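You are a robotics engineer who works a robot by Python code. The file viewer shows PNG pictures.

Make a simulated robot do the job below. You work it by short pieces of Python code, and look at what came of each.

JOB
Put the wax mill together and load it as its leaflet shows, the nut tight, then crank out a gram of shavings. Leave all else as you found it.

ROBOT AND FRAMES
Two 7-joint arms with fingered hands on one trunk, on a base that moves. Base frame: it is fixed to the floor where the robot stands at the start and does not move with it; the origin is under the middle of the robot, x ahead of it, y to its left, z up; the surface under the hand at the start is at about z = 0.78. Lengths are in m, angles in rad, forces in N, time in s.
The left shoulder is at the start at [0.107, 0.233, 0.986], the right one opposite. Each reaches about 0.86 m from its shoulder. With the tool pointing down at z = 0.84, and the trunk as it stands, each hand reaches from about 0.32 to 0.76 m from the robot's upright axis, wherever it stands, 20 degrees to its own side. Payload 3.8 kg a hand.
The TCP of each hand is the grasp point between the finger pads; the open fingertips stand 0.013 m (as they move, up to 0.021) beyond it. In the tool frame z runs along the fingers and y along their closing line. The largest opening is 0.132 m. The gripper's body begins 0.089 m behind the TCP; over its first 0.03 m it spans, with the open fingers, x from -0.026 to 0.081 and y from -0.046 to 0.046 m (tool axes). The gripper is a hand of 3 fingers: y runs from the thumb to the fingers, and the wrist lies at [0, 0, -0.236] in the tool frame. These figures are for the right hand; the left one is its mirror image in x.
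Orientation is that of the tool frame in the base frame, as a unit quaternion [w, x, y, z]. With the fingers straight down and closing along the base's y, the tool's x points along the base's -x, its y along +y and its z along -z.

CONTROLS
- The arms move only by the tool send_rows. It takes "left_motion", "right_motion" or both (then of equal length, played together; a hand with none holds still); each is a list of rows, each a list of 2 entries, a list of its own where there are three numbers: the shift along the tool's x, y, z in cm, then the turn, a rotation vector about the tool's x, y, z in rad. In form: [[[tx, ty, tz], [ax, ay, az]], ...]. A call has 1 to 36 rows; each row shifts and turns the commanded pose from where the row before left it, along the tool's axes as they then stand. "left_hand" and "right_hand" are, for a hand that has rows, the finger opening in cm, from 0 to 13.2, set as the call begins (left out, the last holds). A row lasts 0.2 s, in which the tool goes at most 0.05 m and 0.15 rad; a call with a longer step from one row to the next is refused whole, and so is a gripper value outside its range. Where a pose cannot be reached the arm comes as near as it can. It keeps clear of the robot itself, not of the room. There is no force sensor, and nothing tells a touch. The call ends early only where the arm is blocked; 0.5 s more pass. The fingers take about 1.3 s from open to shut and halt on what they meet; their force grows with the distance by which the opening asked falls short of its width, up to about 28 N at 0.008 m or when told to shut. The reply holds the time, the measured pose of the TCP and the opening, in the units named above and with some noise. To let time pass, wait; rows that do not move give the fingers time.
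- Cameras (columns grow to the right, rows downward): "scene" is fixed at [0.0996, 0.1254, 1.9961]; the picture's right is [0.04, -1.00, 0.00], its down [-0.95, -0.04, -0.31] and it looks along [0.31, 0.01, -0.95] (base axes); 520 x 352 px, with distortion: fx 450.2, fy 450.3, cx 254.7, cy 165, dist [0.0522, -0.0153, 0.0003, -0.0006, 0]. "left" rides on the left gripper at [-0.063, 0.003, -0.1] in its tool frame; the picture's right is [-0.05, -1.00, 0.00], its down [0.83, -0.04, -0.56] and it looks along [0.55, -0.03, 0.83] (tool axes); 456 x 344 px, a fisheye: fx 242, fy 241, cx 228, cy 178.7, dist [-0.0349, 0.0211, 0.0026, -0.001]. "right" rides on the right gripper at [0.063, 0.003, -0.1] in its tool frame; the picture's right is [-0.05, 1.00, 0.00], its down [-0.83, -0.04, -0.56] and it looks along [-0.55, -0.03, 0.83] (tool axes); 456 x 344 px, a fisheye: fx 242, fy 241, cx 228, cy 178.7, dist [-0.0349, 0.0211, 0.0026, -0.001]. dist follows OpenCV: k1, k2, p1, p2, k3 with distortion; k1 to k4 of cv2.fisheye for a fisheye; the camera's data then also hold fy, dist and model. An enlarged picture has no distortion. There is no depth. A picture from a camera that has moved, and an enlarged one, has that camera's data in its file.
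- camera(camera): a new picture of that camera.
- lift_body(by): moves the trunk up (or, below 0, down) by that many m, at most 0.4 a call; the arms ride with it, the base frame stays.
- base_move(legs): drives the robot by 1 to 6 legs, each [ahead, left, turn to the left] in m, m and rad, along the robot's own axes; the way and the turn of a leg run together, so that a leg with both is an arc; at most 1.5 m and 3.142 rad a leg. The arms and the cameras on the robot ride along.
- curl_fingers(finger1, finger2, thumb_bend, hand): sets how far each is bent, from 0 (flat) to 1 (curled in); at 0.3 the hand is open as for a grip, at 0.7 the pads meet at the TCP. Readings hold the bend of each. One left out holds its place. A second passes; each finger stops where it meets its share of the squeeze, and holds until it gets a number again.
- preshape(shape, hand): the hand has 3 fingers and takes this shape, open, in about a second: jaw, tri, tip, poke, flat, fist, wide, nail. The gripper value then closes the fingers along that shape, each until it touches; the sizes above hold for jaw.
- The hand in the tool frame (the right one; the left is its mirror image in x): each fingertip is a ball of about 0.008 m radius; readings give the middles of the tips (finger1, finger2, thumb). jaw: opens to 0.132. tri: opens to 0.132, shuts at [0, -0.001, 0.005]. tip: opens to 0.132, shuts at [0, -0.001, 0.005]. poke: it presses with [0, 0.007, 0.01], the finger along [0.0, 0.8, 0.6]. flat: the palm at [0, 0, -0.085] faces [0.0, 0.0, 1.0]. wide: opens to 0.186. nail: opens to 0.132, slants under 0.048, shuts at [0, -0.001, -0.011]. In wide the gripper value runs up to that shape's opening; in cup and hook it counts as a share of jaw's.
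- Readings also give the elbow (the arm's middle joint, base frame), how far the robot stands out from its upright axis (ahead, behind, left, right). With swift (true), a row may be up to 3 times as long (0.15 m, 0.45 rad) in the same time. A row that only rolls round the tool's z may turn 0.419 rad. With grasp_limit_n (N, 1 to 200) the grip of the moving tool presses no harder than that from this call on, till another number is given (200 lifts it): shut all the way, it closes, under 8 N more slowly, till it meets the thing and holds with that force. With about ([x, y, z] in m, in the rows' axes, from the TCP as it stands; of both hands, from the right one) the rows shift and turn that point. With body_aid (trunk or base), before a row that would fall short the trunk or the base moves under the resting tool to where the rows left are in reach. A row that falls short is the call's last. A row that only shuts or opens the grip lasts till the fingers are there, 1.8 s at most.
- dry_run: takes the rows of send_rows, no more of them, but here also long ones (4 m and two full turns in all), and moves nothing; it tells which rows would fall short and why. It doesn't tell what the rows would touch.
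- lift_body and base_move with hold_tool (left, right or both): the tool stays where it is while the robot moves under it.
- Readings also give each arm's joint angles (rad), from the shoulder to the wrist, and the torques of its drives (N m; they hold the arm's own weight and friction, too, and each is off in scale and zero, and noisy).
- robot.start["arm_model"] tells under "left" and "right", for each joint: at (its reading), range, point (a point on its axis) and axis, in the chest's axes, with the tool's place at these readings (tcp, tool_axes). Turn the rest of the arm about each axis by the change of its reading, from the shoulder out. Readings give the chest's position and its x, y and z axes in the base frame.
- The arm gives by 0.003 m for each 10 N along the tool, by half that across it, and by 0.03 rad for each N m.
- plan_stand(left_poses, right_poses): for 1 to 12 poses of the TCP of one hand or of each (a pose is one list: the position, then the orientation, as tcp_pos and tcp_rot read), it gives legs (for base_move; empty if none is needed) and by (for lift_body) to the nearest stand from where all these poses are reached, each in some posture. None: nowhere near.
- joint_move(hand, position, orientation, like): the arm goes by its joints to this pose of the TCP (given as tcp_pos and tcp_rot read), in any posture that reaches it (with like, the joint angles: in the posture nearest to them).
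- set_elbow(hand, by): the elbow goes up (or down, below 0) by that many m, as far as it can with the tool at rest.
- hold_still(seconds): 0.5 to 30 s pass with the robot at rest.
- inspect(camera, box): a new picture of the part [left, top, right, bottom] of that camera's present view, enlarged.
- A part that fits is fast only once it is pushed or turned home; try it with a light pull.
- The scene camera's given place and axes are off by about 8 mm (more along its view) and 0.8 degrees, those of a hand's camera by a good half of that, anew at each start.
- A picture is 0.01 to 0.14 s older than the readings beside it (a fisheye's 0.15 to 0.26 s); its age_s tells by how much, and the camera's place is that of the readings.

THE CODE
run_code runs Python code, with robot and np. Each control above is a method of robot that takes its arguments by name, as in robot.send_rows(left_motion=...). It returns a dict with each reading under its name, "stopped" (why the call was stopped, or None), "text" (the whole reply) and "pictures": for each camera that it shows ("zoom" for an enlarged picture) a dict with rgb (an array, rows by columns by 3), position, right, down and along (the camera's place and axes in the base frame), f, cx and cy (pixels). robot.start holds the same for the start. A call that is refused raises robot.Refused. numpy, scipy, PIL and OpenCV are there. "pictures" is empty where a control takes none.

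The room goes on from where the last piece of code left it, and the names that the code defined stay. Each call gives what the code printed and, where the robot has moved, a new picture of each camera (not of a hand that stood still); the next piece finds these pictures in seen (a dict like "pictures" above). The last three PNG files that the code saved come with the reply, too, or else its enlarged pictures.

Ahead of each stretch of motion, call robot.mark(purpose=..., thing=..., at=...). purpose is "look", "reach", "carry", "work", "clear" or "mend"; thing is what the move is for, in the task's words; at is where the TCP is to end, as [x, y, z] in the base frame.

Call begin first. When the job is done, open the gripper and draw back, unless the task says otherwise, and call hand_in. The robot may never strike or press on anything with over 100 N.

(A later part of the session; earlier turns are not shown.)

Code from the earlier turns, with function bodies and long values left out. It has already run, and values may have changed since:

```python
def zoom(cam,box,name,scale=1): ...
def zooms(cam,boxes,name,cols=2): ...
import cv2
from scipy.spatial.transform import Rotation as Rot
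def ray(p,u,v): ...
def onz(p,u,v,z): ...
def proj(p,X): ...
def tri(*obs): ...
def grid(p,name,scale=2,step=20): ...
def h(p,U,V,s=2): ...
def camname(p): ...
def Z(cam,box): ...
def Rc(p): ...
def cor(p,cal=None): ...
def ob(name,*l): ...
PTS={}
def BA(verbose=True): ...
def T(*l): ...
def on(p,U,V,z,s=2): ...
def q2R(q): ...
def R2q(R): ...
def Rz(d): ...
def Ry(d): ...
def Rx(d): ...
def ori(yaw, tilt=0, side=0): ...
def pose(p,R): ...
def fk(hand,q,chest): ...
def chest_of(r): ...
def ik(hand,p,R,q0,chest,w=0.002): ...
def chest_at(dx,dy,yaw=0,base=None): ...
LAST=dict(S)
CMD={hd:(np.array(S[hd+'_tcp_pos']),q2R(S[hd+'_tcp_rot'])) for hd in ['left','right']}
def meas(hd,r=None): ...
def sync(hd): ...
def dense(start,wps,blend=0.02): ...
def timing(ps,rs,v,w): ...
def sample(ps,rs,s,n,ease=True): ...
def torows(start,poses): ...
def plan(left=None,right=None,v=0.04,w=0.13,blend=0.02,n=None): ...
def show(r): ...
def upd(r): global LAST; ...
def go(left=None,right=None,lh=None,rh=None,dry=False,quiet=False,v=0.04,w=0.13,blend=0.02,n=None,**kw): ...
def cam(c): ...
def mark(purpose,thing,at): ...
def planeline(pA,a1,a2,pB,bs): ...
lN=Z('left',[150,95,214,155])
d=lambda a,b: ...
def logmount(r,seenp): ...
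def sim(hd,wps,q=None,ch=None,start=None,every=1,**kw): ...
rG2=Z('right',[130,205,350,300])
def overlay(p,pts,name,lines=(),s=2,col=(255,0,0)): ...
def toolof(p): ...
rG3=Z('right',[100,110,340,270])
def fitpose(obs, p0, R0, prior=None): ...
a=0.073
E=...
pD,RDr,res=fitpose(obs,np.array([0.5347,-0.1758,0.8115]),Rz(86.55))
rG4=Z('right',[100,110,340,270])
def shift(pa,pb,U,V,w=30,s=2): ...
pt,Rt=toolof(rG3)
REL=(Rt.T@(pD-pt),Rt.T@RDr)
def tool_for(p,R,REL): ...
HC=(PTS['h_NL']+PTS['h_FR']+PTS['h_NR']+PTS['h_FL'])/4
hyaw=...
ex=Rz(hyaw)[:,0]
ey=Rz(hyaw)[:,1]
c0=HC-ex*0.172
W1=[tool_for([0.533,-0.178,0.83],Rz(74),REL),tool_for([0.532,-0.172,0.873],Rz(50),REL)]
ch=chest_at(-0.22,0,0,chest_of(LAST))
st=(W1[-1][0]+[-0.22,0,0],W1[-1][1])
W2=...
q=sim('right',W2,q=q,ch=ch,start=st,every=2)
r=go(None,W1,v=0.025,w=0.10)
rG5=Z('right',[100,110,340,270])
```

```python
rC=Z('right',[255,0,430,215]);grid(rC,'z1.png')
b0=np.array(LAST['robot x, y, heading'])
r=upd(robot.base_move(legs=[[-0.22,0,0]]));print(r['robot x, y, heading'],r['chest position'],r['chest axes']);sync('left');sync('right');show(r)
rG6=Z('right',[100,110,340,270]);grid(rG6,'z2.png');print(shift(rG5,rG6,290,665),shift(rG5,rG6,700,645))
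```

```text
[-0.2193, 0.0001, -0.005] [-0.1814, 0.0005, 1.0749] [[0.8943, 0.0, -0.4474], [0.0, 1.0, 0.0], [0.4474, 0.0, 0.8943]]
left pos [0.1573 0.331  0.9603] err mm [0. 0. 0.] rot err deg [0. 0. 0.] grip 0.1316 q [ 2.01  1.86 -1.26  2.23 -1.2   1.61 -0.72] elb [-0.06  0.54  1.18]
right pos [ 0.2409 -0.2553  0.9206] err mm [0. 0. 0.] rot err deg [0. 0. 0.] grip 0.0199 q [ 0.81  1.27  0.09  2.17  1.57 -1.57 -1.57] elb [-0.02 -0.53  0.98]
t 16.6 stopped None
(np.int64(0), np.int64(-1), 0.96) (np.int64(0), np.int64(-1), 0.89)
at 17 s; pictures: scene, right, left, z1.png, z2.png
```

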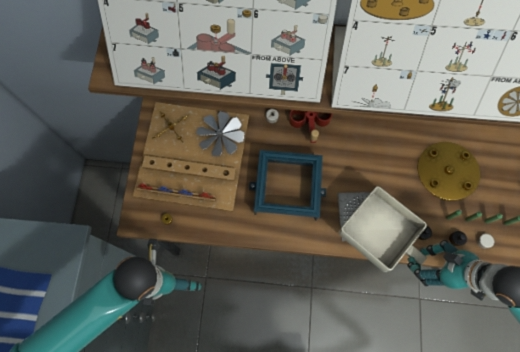

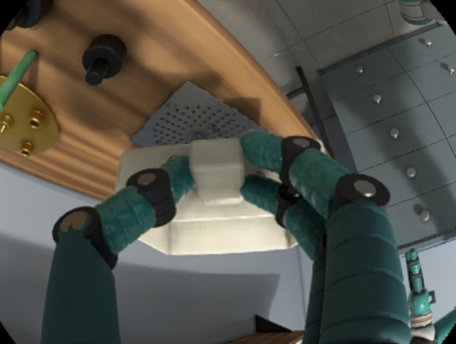

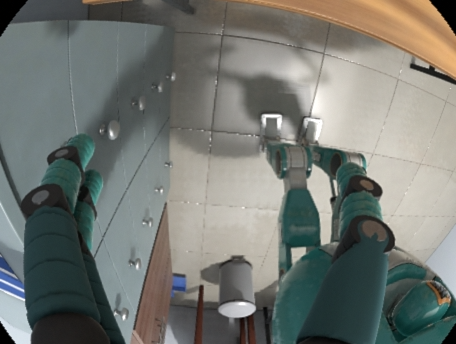

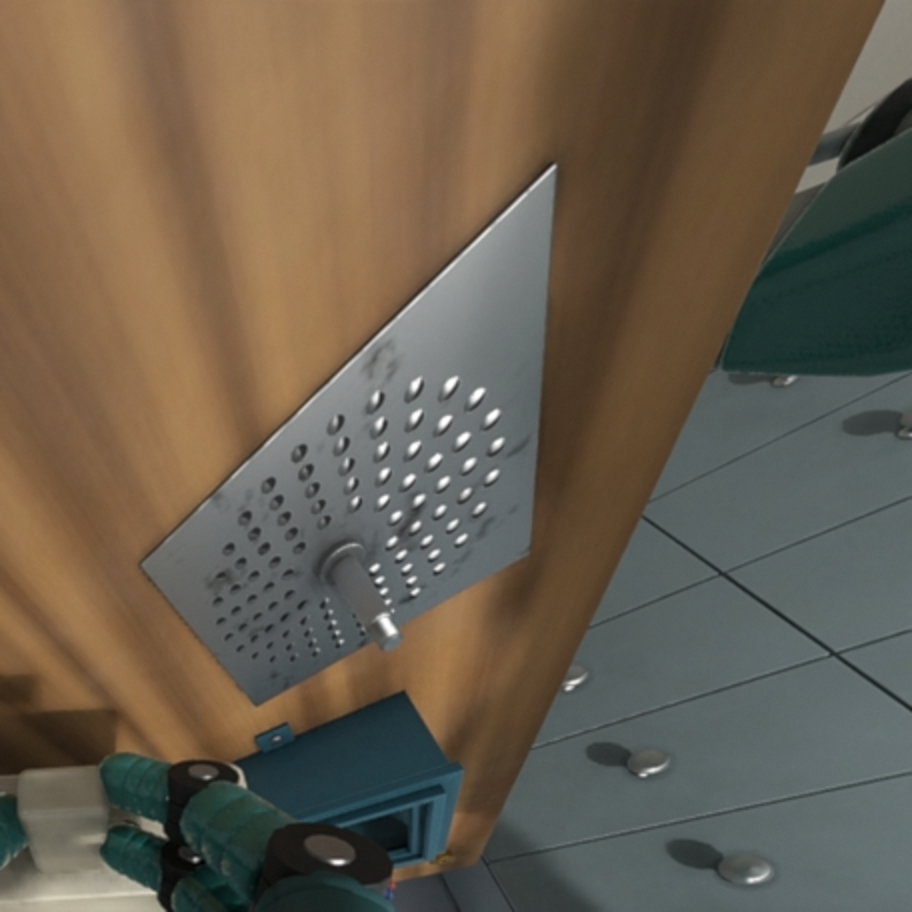

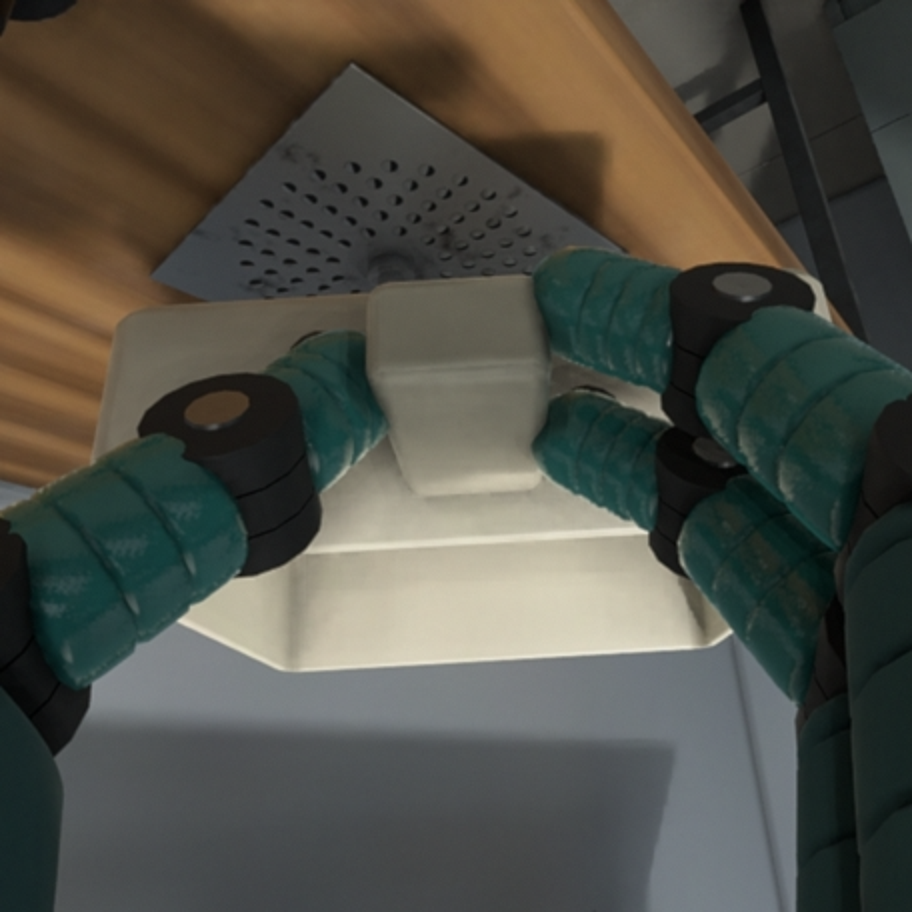

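```python
W2=[tool_for([0.295,-0.04,0.877],Rz(18),REL),tool_for([c0[0]-0.004,c0[1]-0.008,0.868],Rz(hyaw),REL),tool_for([c0[0]-0.004,c0[1],0.797],Rz(hyaw),REL)]
r=go(None,W2,v=0.03,w=0.11,dry=True)
if 'every row' in r['text']:
    r=go(None,W2,v=0.03,w=0.11)
    rG7=Z('right',[100,110,340,270]);grid(rG7,'z1.png')
    sG7=Z('scene',[235,145,335,300]);grid(sG7,'z2.png')
```

```text
15 rows every row is in reach
right fingertips at the last pose, as now bent (base frame): [[0.149, 0.085, 0.831], [0.17, 0.084, 0.843], [0.156, 0.049, 0.837]]
left pos [0.16   0.3302 0.9602] err mm [ 2.7 -0.8 -0.1] rot err deg [ 0.11 -0.    0.  ] grip 0.1316 q [ 2.01  1.86 -1.26  2.23 -1.2   1.61 -0.72] elb [-0.06  0.54  1.17]
right pos [0.1576 0.0652 0.8403] err mm [ 4.6 -0.9 -2.1] rot err deg [0.06 0.16 0.16] grip 0.0201 q [ 2.11  0.4  -1.49  2.15  1.12 -1.68  0.71] elb [ 0.19 -0.19  1.11]
t 19.9 stopped None
at 20 s; pictures: scene, right, left, z1.png, z2.png
```

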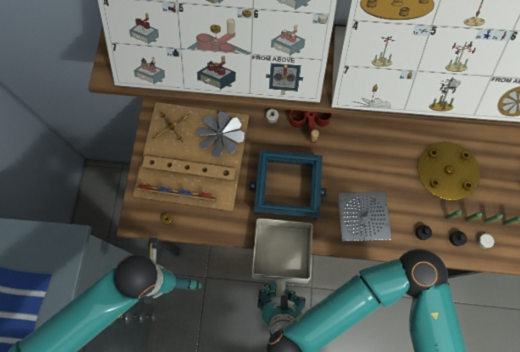

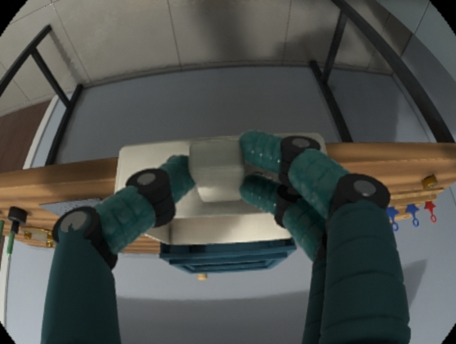

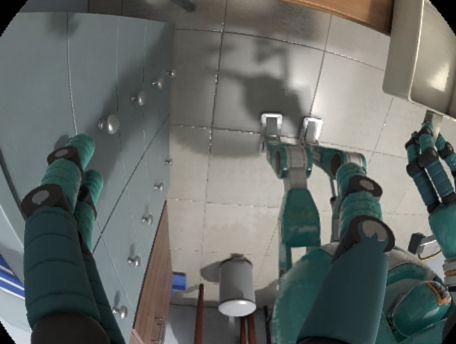

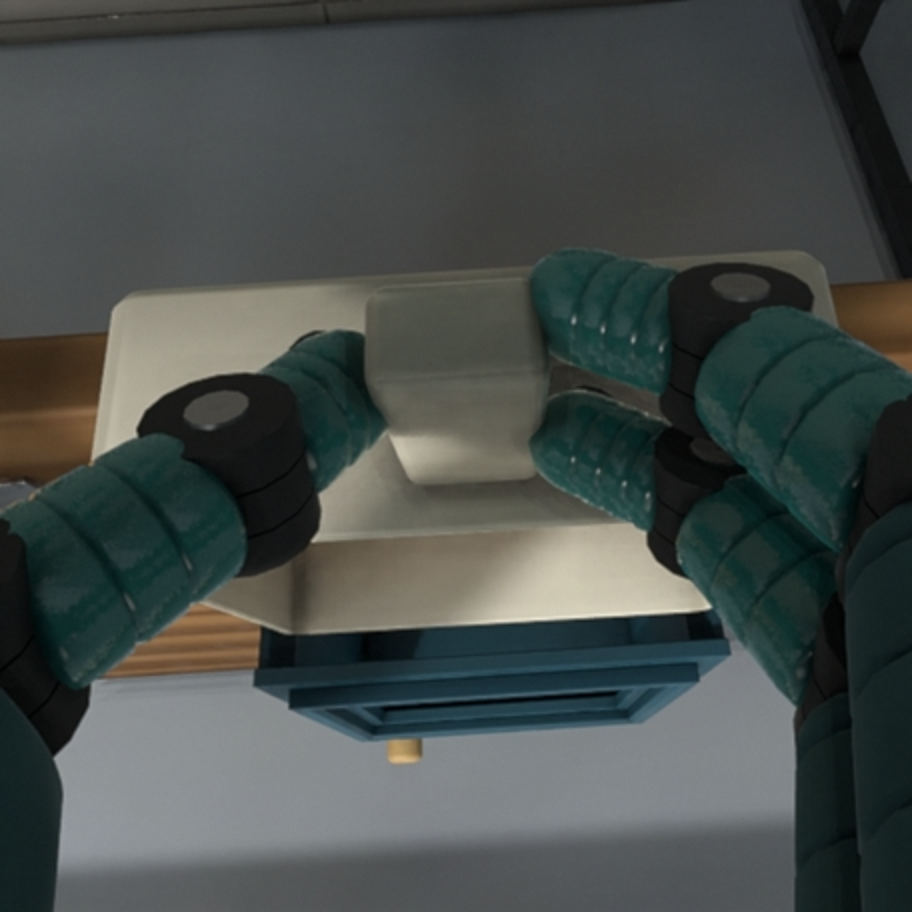

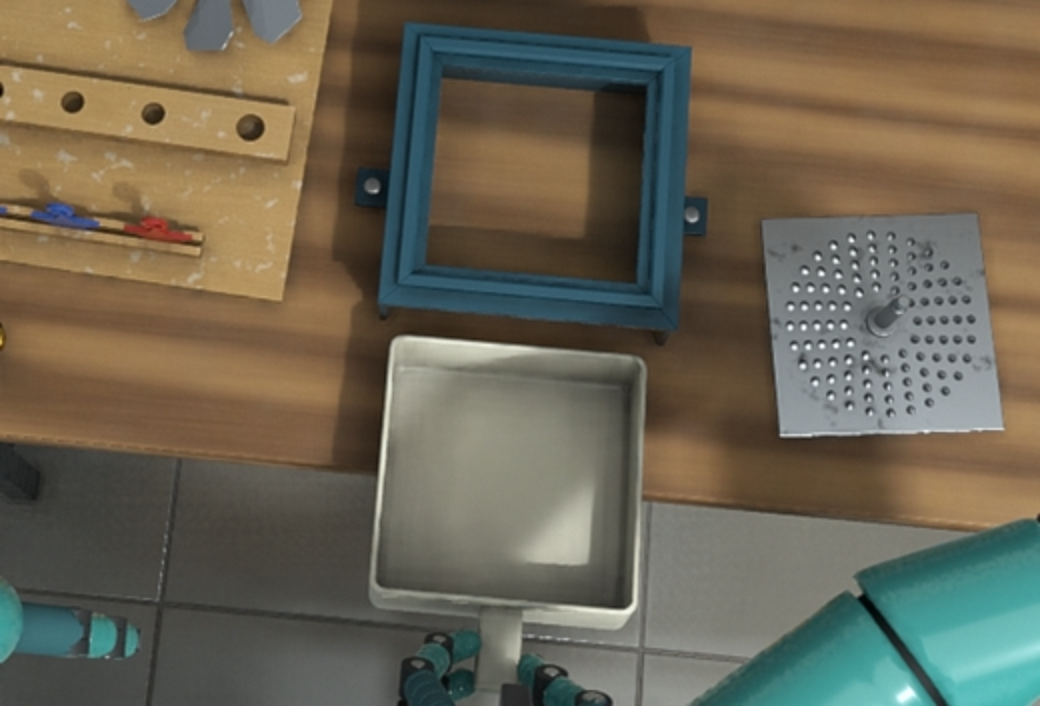

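```python
lG7=Z('left',[350,0,456,150]);grid(lG7,'z1.png')
sG7b=Z('scene',[243,195,333,300]);grid(sG7b,'z2.png')
obs=[(sG7,420,336,*E['back']),(sG7,630,355,*E['back']),(sG7,389,360,*E['left']),(sG7,370,565,*E['left']),(sG7,646,380,*E['right']),(sG7,637,590,*E['right']),(sG7,400,592,*E['front']),(sG7,610,614,*E['front']),(sG7,400,609,*E['fbot']),(sG7,600,627,*E['fbot']),
 (rG7,330,538,*E['front']),(rG7,610,524,*E['front']),(rG7,310,634,*E['back']),(rG7,690,613,*E['back']),(rG7,160,291,*E['fbot']),(rG7,780,251,*E['fbot']),(rG7,220,611,*E['right']),(rG7,270,628,*E['right'])]
pD2,RD2,res=fitpose(obs,np.array([0.26,0.06,0.79]),Rz(hyaw))
print(pD2,Rot.from_matrix(RD2).as_euler('ZYX',degrees=True),res)
print([ (pD2+RD2@[sx*a,sy*a,0]) for sx in (1,-1) for sy in (1,-1)])
print(toolof(rG7)[0],meas('right')[0])
print(proj(cor(rG7),[PTS['h_NL'],PTS['h_NR']])*2+.5)
```

```text
[0.2587 0.0636 0.7872] [-3.5546  5.6214  0.4851] [ 0.5  0.3  0.6  0.4 -0.3 -0.3  0.2  1.2 -0.2 -0.9  1.3  0.7  1.1  0.2 -1.7 -1.4 -0.6 -0.3]
[array([0.3358, 0.1319, 0.7807]), array([ 0.3266, -0.0138,  0.7794]), array([0.1908, 0.1409, 0.795 ]), array([ 0.1816, -0.0048,  0.7937])]
[0.1566 0.0647 0.8413] [0.1576 0.0652 0.8403]
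[[742.8844 655.5535]
 [264.5389 689.6787]]
at 20 s; pictures: z1.png, z2.png
```

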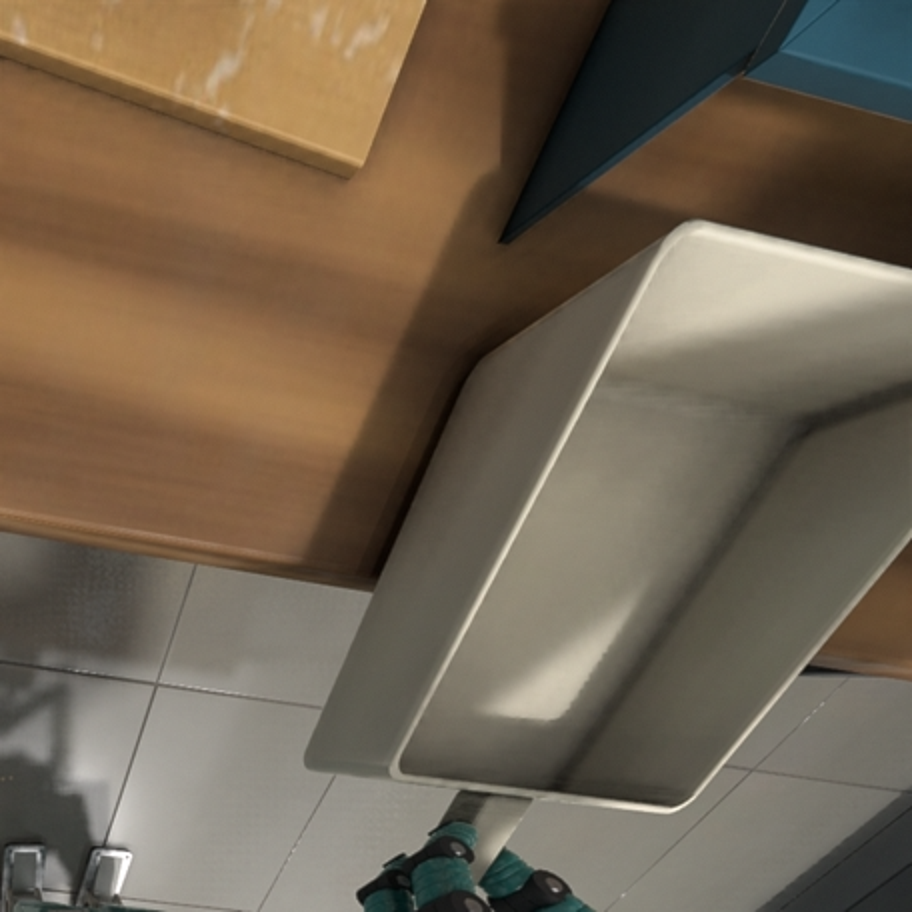

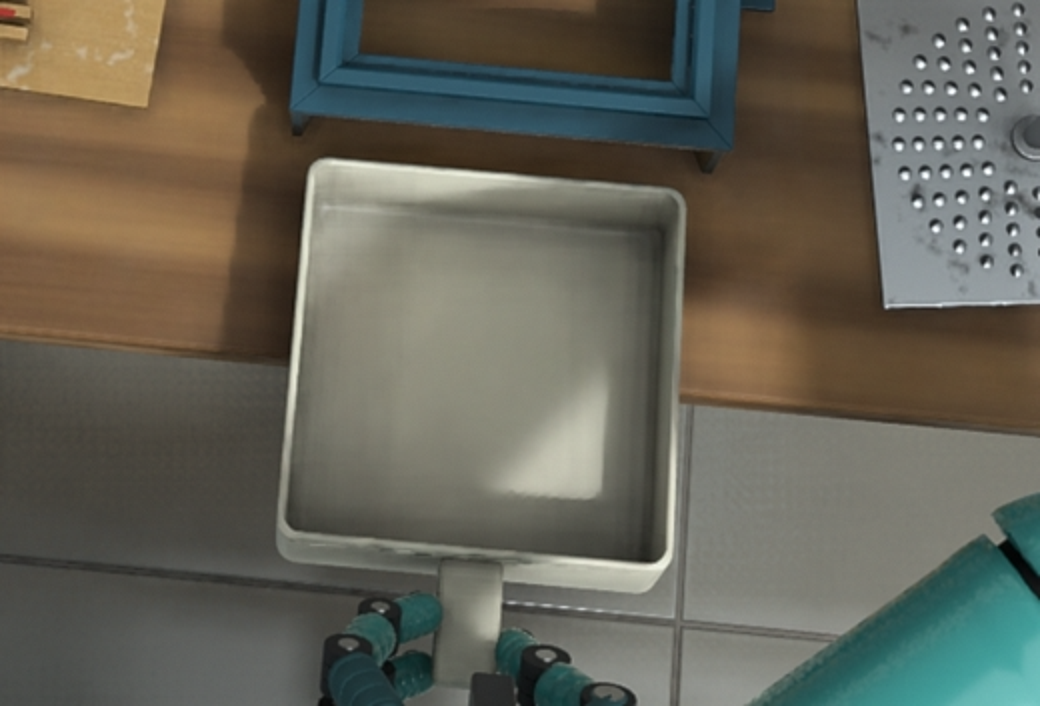

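```python
def resync(hd,pic=None):
    pic=pic or cam(hd);CMD[hd]=toolof(pic)
resync('right');resync('left')
p0,R0=CMD['right']
mark('work','drawer',p0+ex*0.175+[0,0,-0.0145])
pa=p0+ex*0.006-ey*0.003+[0,0,-0.0145]
r=go(None,[(pa,R0),(pa+ex*0.135,R0)],v=0.018,blend=0.005)
rG8=Z('right',[100,110,340,290]);grid(rG8,'z1.png')
sG8=Z('scene',[243,145,333,255]);grid(sG8,'z2.png')
```

```text
left pos [0.16   0.3303 0.9602] err mm [-0.1  0.4  0.5] rot err deg [ 0.08 -0.09  0.12] grip 0.1316 q [ 2.01  1.86 -1.26  2.22 -1.2   1.61 -0.72] elb [-0.06  0.54  1.17]
right pos [0.2967 0.0537 0.8245] err mm [-0.4  0.9 -2.3] rot err deg [-0.12 -0.41 -0.03] grip 0.0208 q [ 2.06  0.55 -1.53  1.82  1.07 -1.44  0.3 ] elb [ 0.19 -0.24  1.1 ]
t 22.3 stopped None
at 22 s; pictures: scene, right, z1.png, z2.png
```

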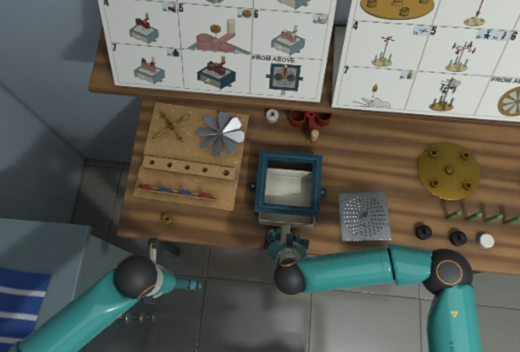

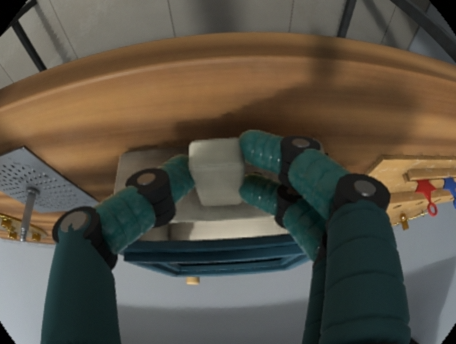

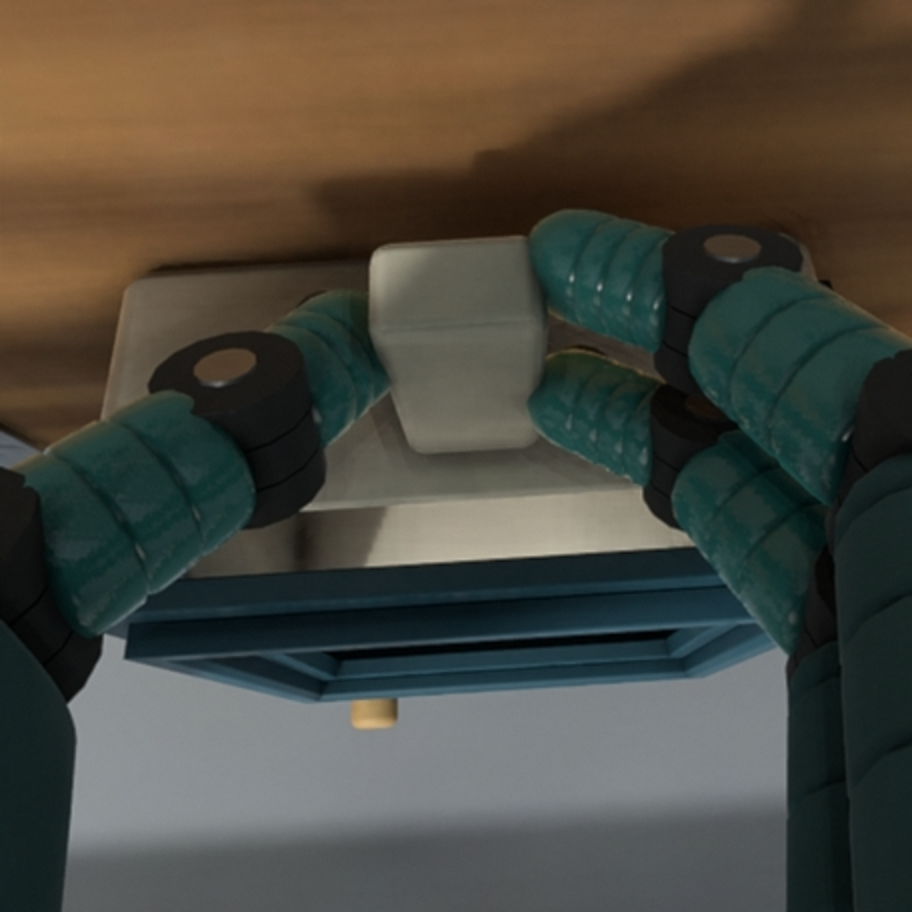

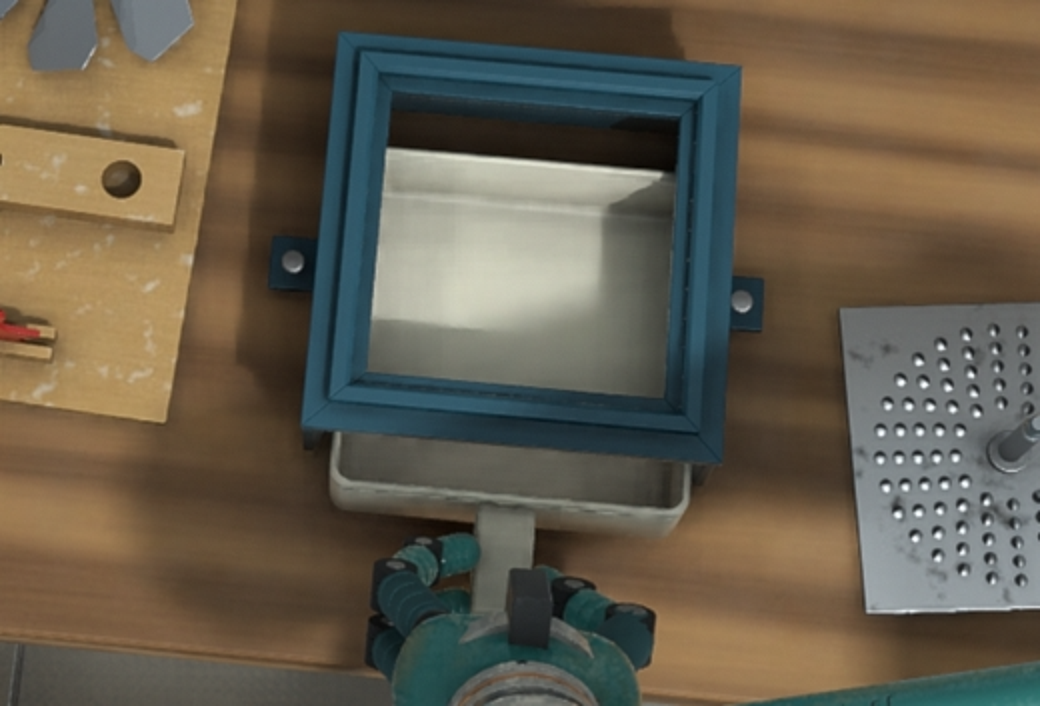

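```python
for U,V in [(400,487),(620,501)]: print('front',(on(sG8,U,V,0.837)-HC)@ex)
for U,V in [(400,149),(640,169)]: print('back',(on(sG8,U,V,0.837)-HC)@ex)
print('sides',(on(sG8,331,455,0.837)-HC)@ey,(on(sG8,690,480,0.837)-HC)@ey)
p0,R0=CMD['right']
r=go(None,[(p0+ex*0.039,R0)],v=0.012)
rG9=Z('right',[100,110,340,290]);grid(rG9,'z1.png')
sG9=Z('scene',[243,145,333,255]);grid(sG9,'z2.png')
```

```text
front -0.10438023822165048
front -0.10186053047804665
back 0.039888664723042505
back 0.040326262036033886
sides 0.0726402864456922 -0.0740297015694018
left pos [0.1604 0.331  0.9602] err mm [0.3 1.1 0.5] rot err deg [ 0.08 -0.09  0.12] grip 0.1316 q [ 2.01  1.86 -1.26  2.22 -1.2   1.61 -0.72] elb [-0.06  0.54  1.17]
right pos [0.3317 0.0531 0.8249] err mm [-4.3  2.8 -1.9] rot err deg [-0.17  0.54 -0.16] grip 0.0207 q [ 2.06  0.55 -1.54  1.7   1.1  -1.37  0.18] elb [ 0.19 -0.24  1.1 ]
t 23.9 stopped None
at 24 s; pictures: scene, right, z1.png, z2.png
```

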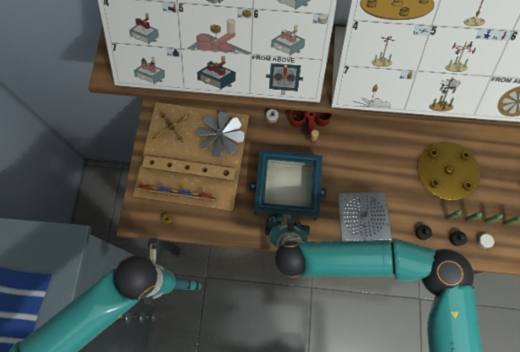

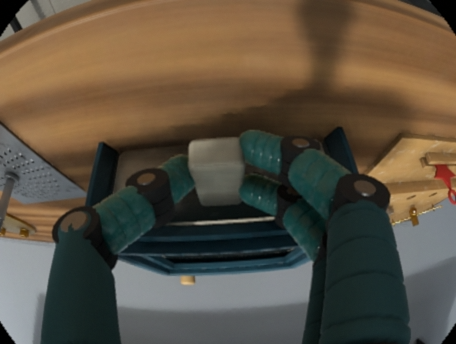

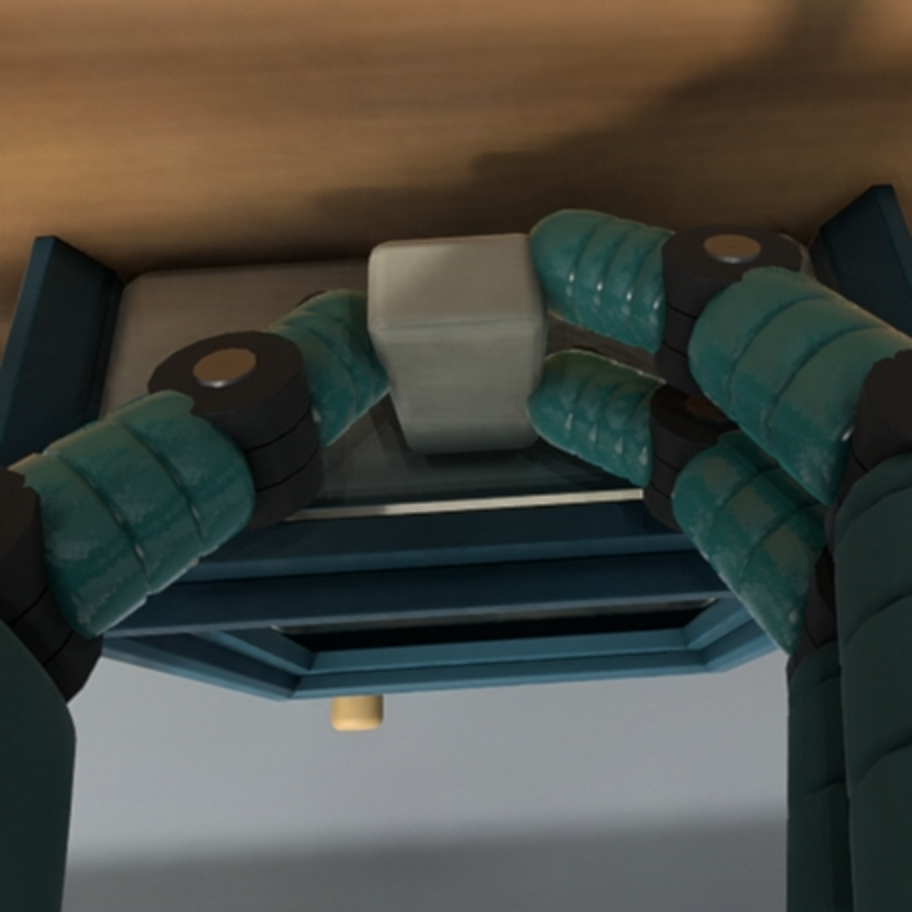

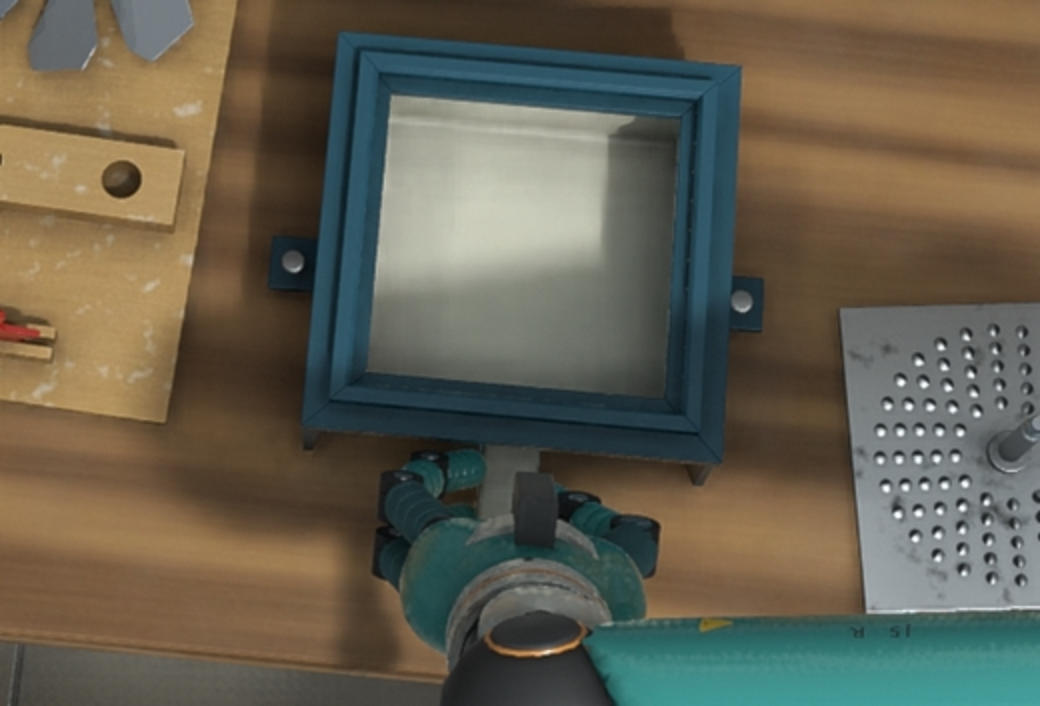

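```python
p0,R0=CMD['right']
mark('clear','drawer',p0-0.05*R0[:,2])
r=go(None,[(p0-ex*0.003,R0)],rh=4.5,n=2,quiet=True)
SH=np.array([0.3666,-0.162,0.8423])
pyaw=np.mean([np.degrees(np.arctan2(*(PTS[b]-PTS[a_])[[1,0]]))-o for a_,b,o in [('pl_NR','pl_FR',0),('pl_NL','pl_FL',0),('pl_NR','pl_NL',90),('pl_FR','pl_FL',90)]])
PC=(PTS['pl_NL']+PTS['pl_FR']+PTS['pl_NR']+PTS['pl_FL'])/4;print(PC,pyaw)
mark('reach','grater plate',[PC[0],PC[1],0.825])
W=[(p0-0.05*R0[:,2]-ex*0.01,R0),([0.25,-0.03,0.89],ori(0,18)),([PC[0]-0.17,PC[1],0.885],ori(pyaw))]
sim('right',W,every=2)
r=go(None,W)
r=upd(robot.base_move(legs=[[0.17,0,0]]));print(r['robot x, y, heading'],r['chest position'],r['stopped'])
```

```text
[ 0.3666 -0.1613  0.7822] 3.456257648235563
   [0.322 0.051 0.842] 0.0 [ 2.09  0.57 -1.52  1.75  1.11 -1.4   0.21] elb [ 0.19 -0.24  1.11] wr [0.21 0.05 1.05] shelf 0.315
   [0.278 0.014 0.879] 0.0 [ 2.13  0.72 -1.45  1.94  1.28 -1.47  0.19] elb [ 0.18 -0.28  1.14] wr [0.18 0.01 1.09] shelf 0.326
   [ 0.241 -0.051  0.889] 0.0 [ 2.1   0.93 -1.39  2.09  1.47 -1.48  0.06] elb [ 0.16 -0.35  1.14] wr [ 0.18 -0.05  1.12] shelf 0.321
   [ 0.213 -0.121  0.887] 0.0 [ 2.04  1.15 -1.36  2.16  1.64 -1.47 -0.14] elb [ 0.13 -0.41  1.14] wr [ 0.19 -0.12  1.12] shelf 0.306
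   [ 0.197 -0.161  0.885] 0.0 [ 2.    1.27 -1.35  2.18  1.74 -1.48 -0.28] elb [ 0.1  -0.45  1.14] wr [ 0.2  -0.16  1.12] shelf 0.297
left pos [0.1602 0.331  0.9613] err mm [0.1 1.1 1.6] rot err deg [ 0.08 -0.09  0.12] grip 0.1316 q [ 2.    1.86 -1.26  2.23 -1.2   1.6  -0.72] elb [-0.05  0.53  1.18]
right pos [ 0.1943 -0.1595  0.8827] err mm [-2.3  1.8 -2.3] rot err deg [-0.34 -0.01 -0.36] grip 0.0451 q [ 1.97  1.25 -1.33  2.19  1.72 -1.5  -0.25] elb [ 0.11 -0.44  1.14]
t 27.3 stopped None
[-0.0505, 0.001, -0.001] [-0.0115, -0.0004, 1.0758] None
at 29 s; pictures: scene, right, left
```

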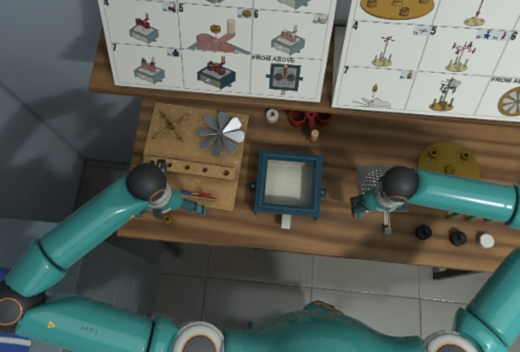

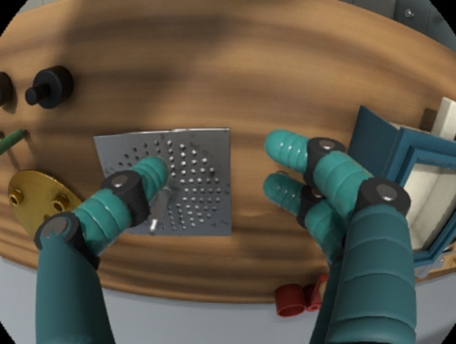

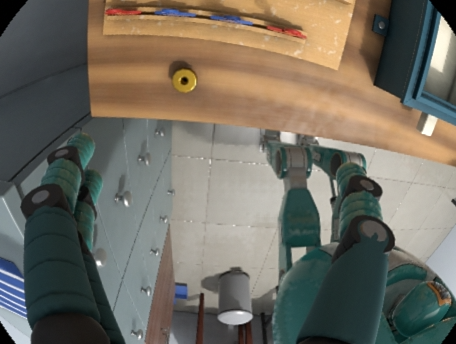

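```python
print(LAST['right_tcp_pos'],LAST['right_tcp_rot'],LAST['left_tcp_pos'])
print(toolof(dict(seen['right'],cam='right'))[0])
c=cam('right');print(toolof(c)[0],c['age_s']);grid(c,'z1.png')
c=cam('left');print(toolof(c)[0],c['age_s'])
c=cam('scene');grid(c,'z2.png')
```

```text
[0.3627, -0.1602, 0.8823] [0.0, -0.027, 1.0, -0.002] [0.3272, 0.3296, 0.9591]
[ 0.3624 -0.1597  0.8844]
[ 0.3624 -0.1597  0.8844] 0.156
[0.3277 0.3299 0.9613] 0.259
at 29 s; pictures: z1.png, z2.png
```

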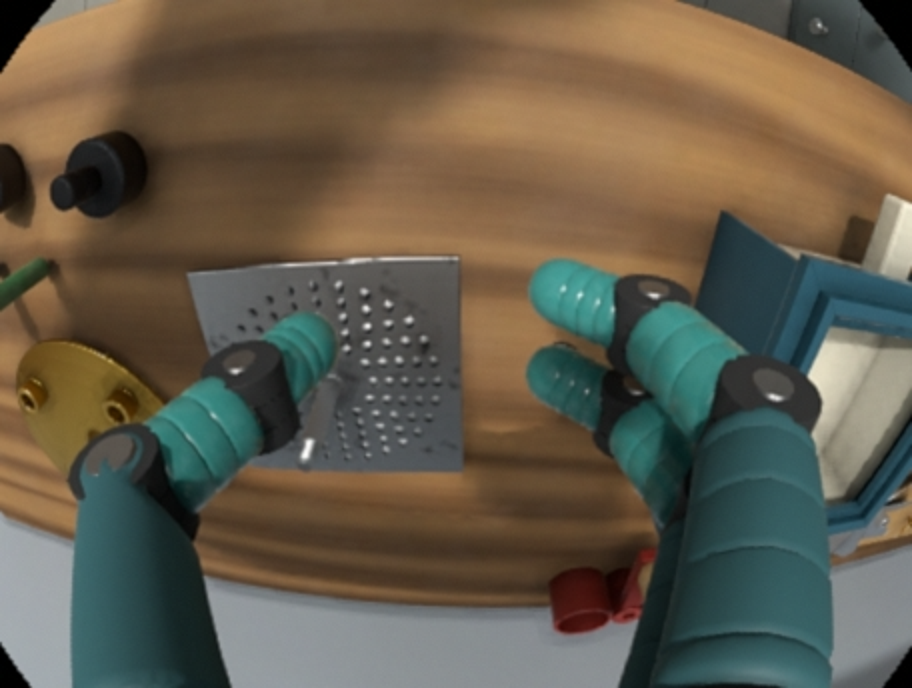

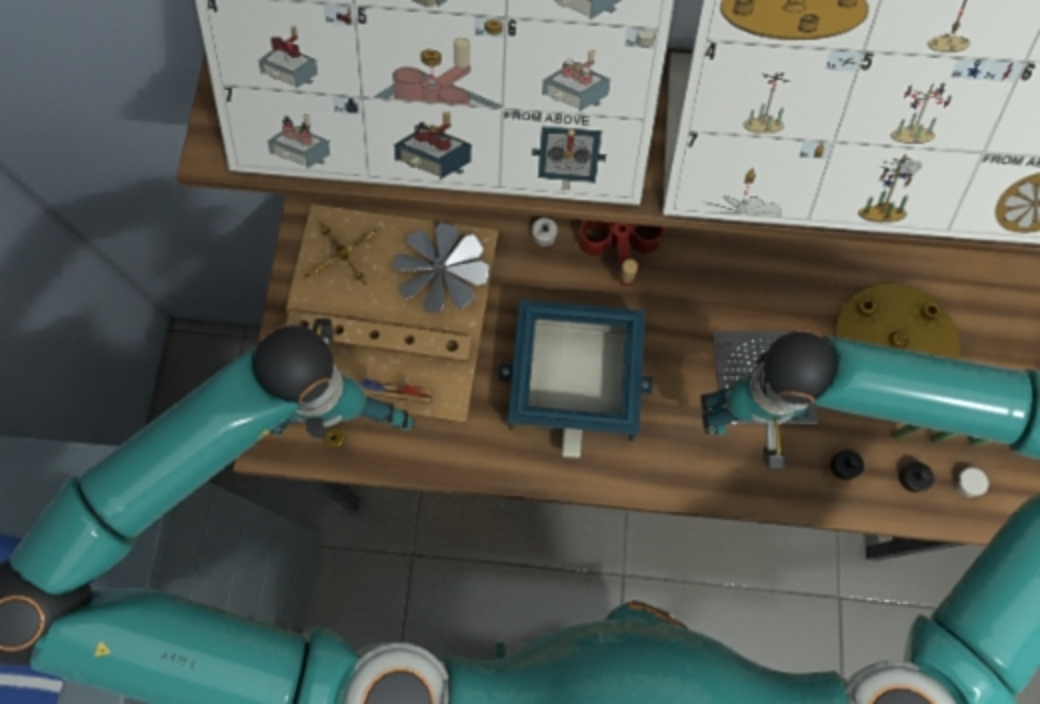

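```python
rQ=Z('right',[85,115,245,250]);grid(rQ,'z1.png')
sQ=Z('scene',[345,135,485,250]);grid(sQ,'z2.png')
sQ2=Z('scene',[130,95,345,245]);grid(sQ2,'z3.png')
```

```text
at 29 s; pictures: z1.png, z2.png, z3.png
```

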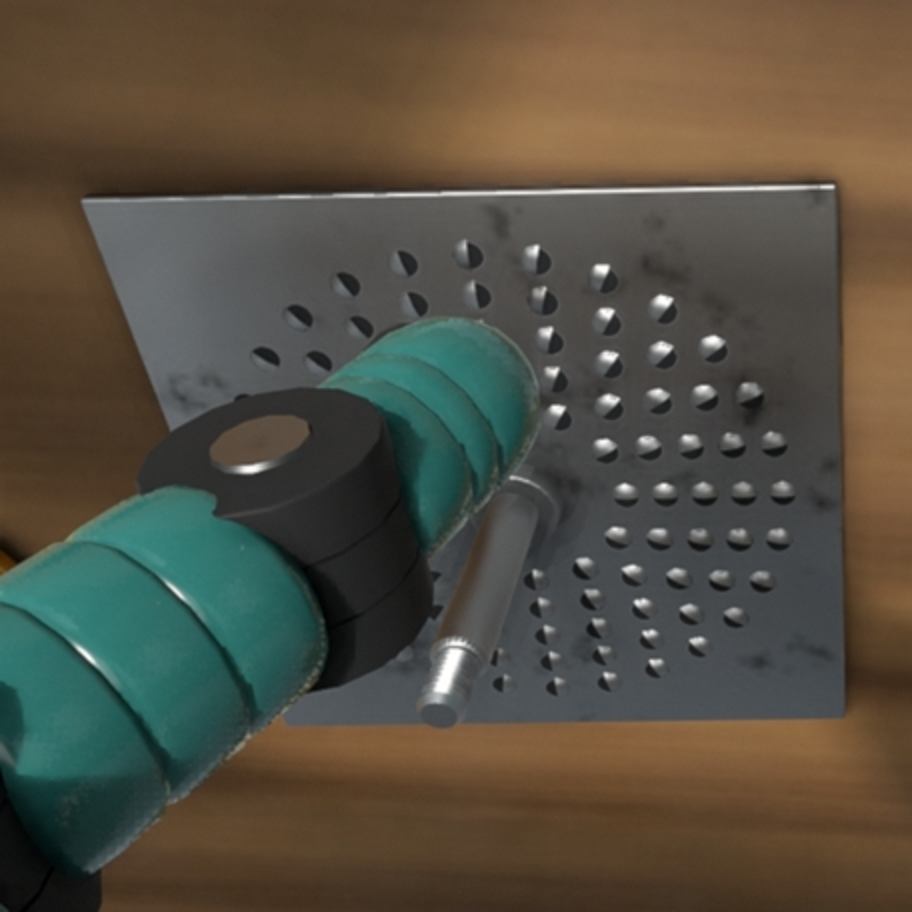

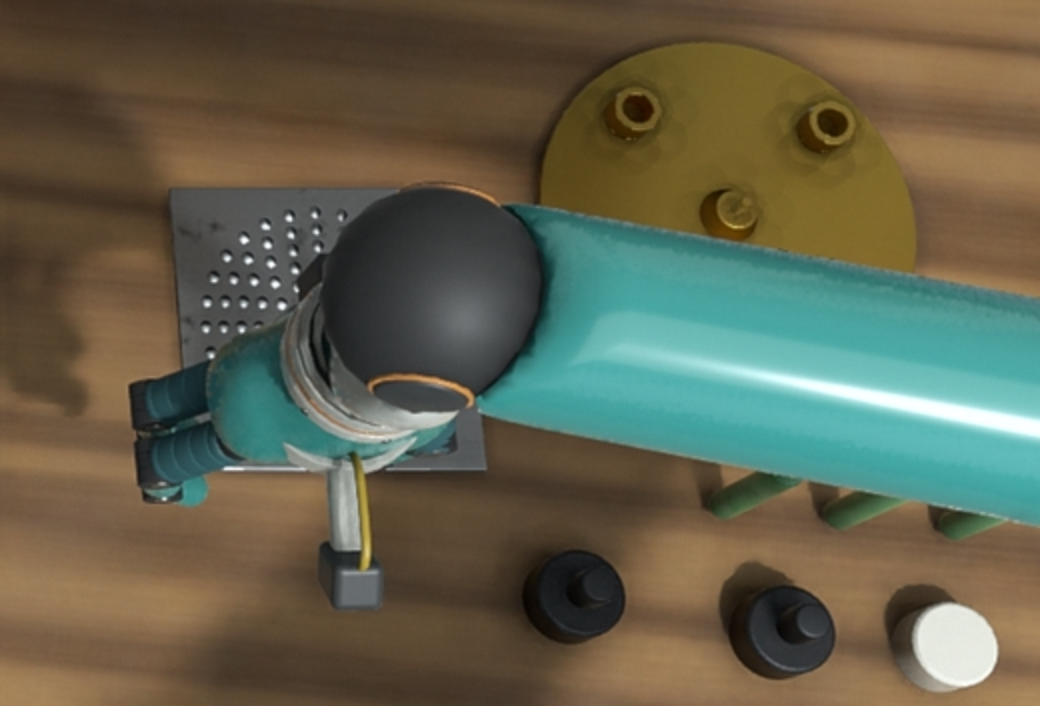

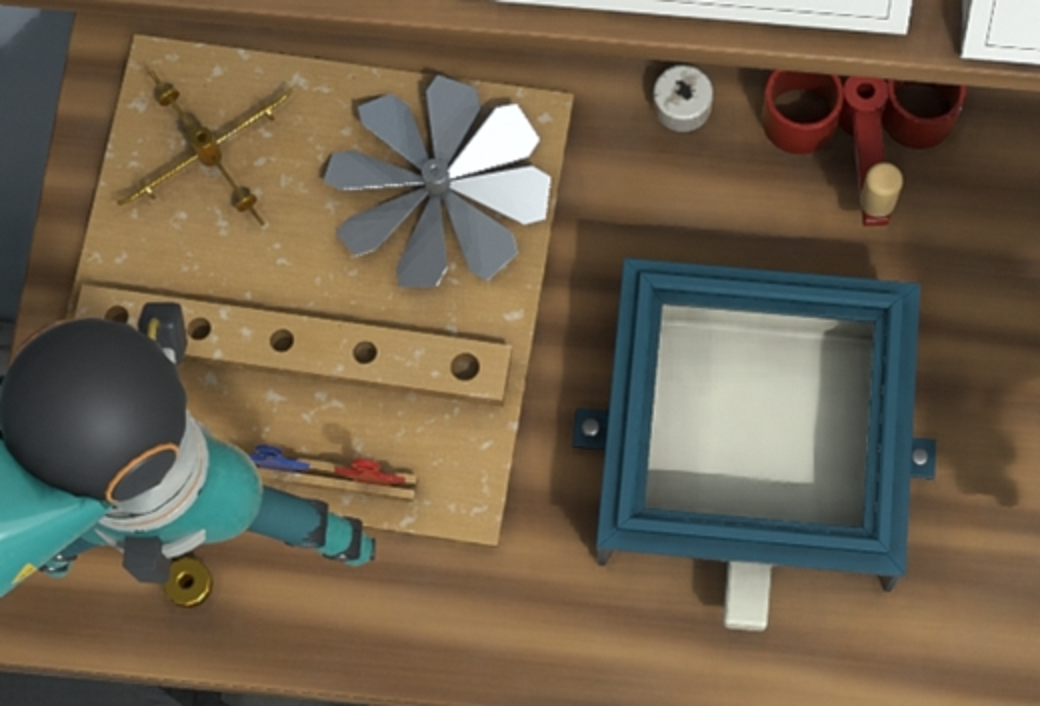

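```python
ob('p2_NR',(rQ,82,198),(sQ,486,470));ob('p2_FL',(rQ,845,716),(sQ,170,188))
rQ2=Z('right',[330,90,456,290]);grid(rQ2,'z1.png')
rQ3=Z('right',[0,55,120,230]);grid(rQ3,'z2.png')
rQ4=Z('right',[250,255,350,330]);grid(rQ4,'z3.png')
ob('pl_FR',(rC,140,566));ob('pl_FL',(rC,257,705));ob('pl_NL',(rC,529,551));ob('pl_NR',(rC,556,164));ob('h_screwR',(rC,276,738));ob('h_footR',(rC,404,691))
ob('h_NL',(rG7,730,655));ob('h_NR',(rG7,255,686))
ob('h_footR',(rG9,36,237));ob('h_footL',(rG9,892,185),(lG7,498,242))
ob('hub',(rG2,187,415));ob('cupR',(rG2,154,393));ob('knob',(rG2,344,501))
for n,U,V in [('NR',82,198),('NL',836,185),('FL',845,716)]: print(n,on(rQ,U,V,0.7825))
print(on(sQ,486,470,.7825),on(sQ,170,188,.7825))
```

```text
NR [ 0.382  -0.2859  0.7825]
NL [ 0.379  -0.1539  0.7825]
FL [ 0.5113 -0.1503  0.7825]
[ 0.3819 -0.2838  0.7825] [ 0.5108 -0.1482  0.7825]
at 29 s; pictures: z1.png, z2.png, z3.png
```

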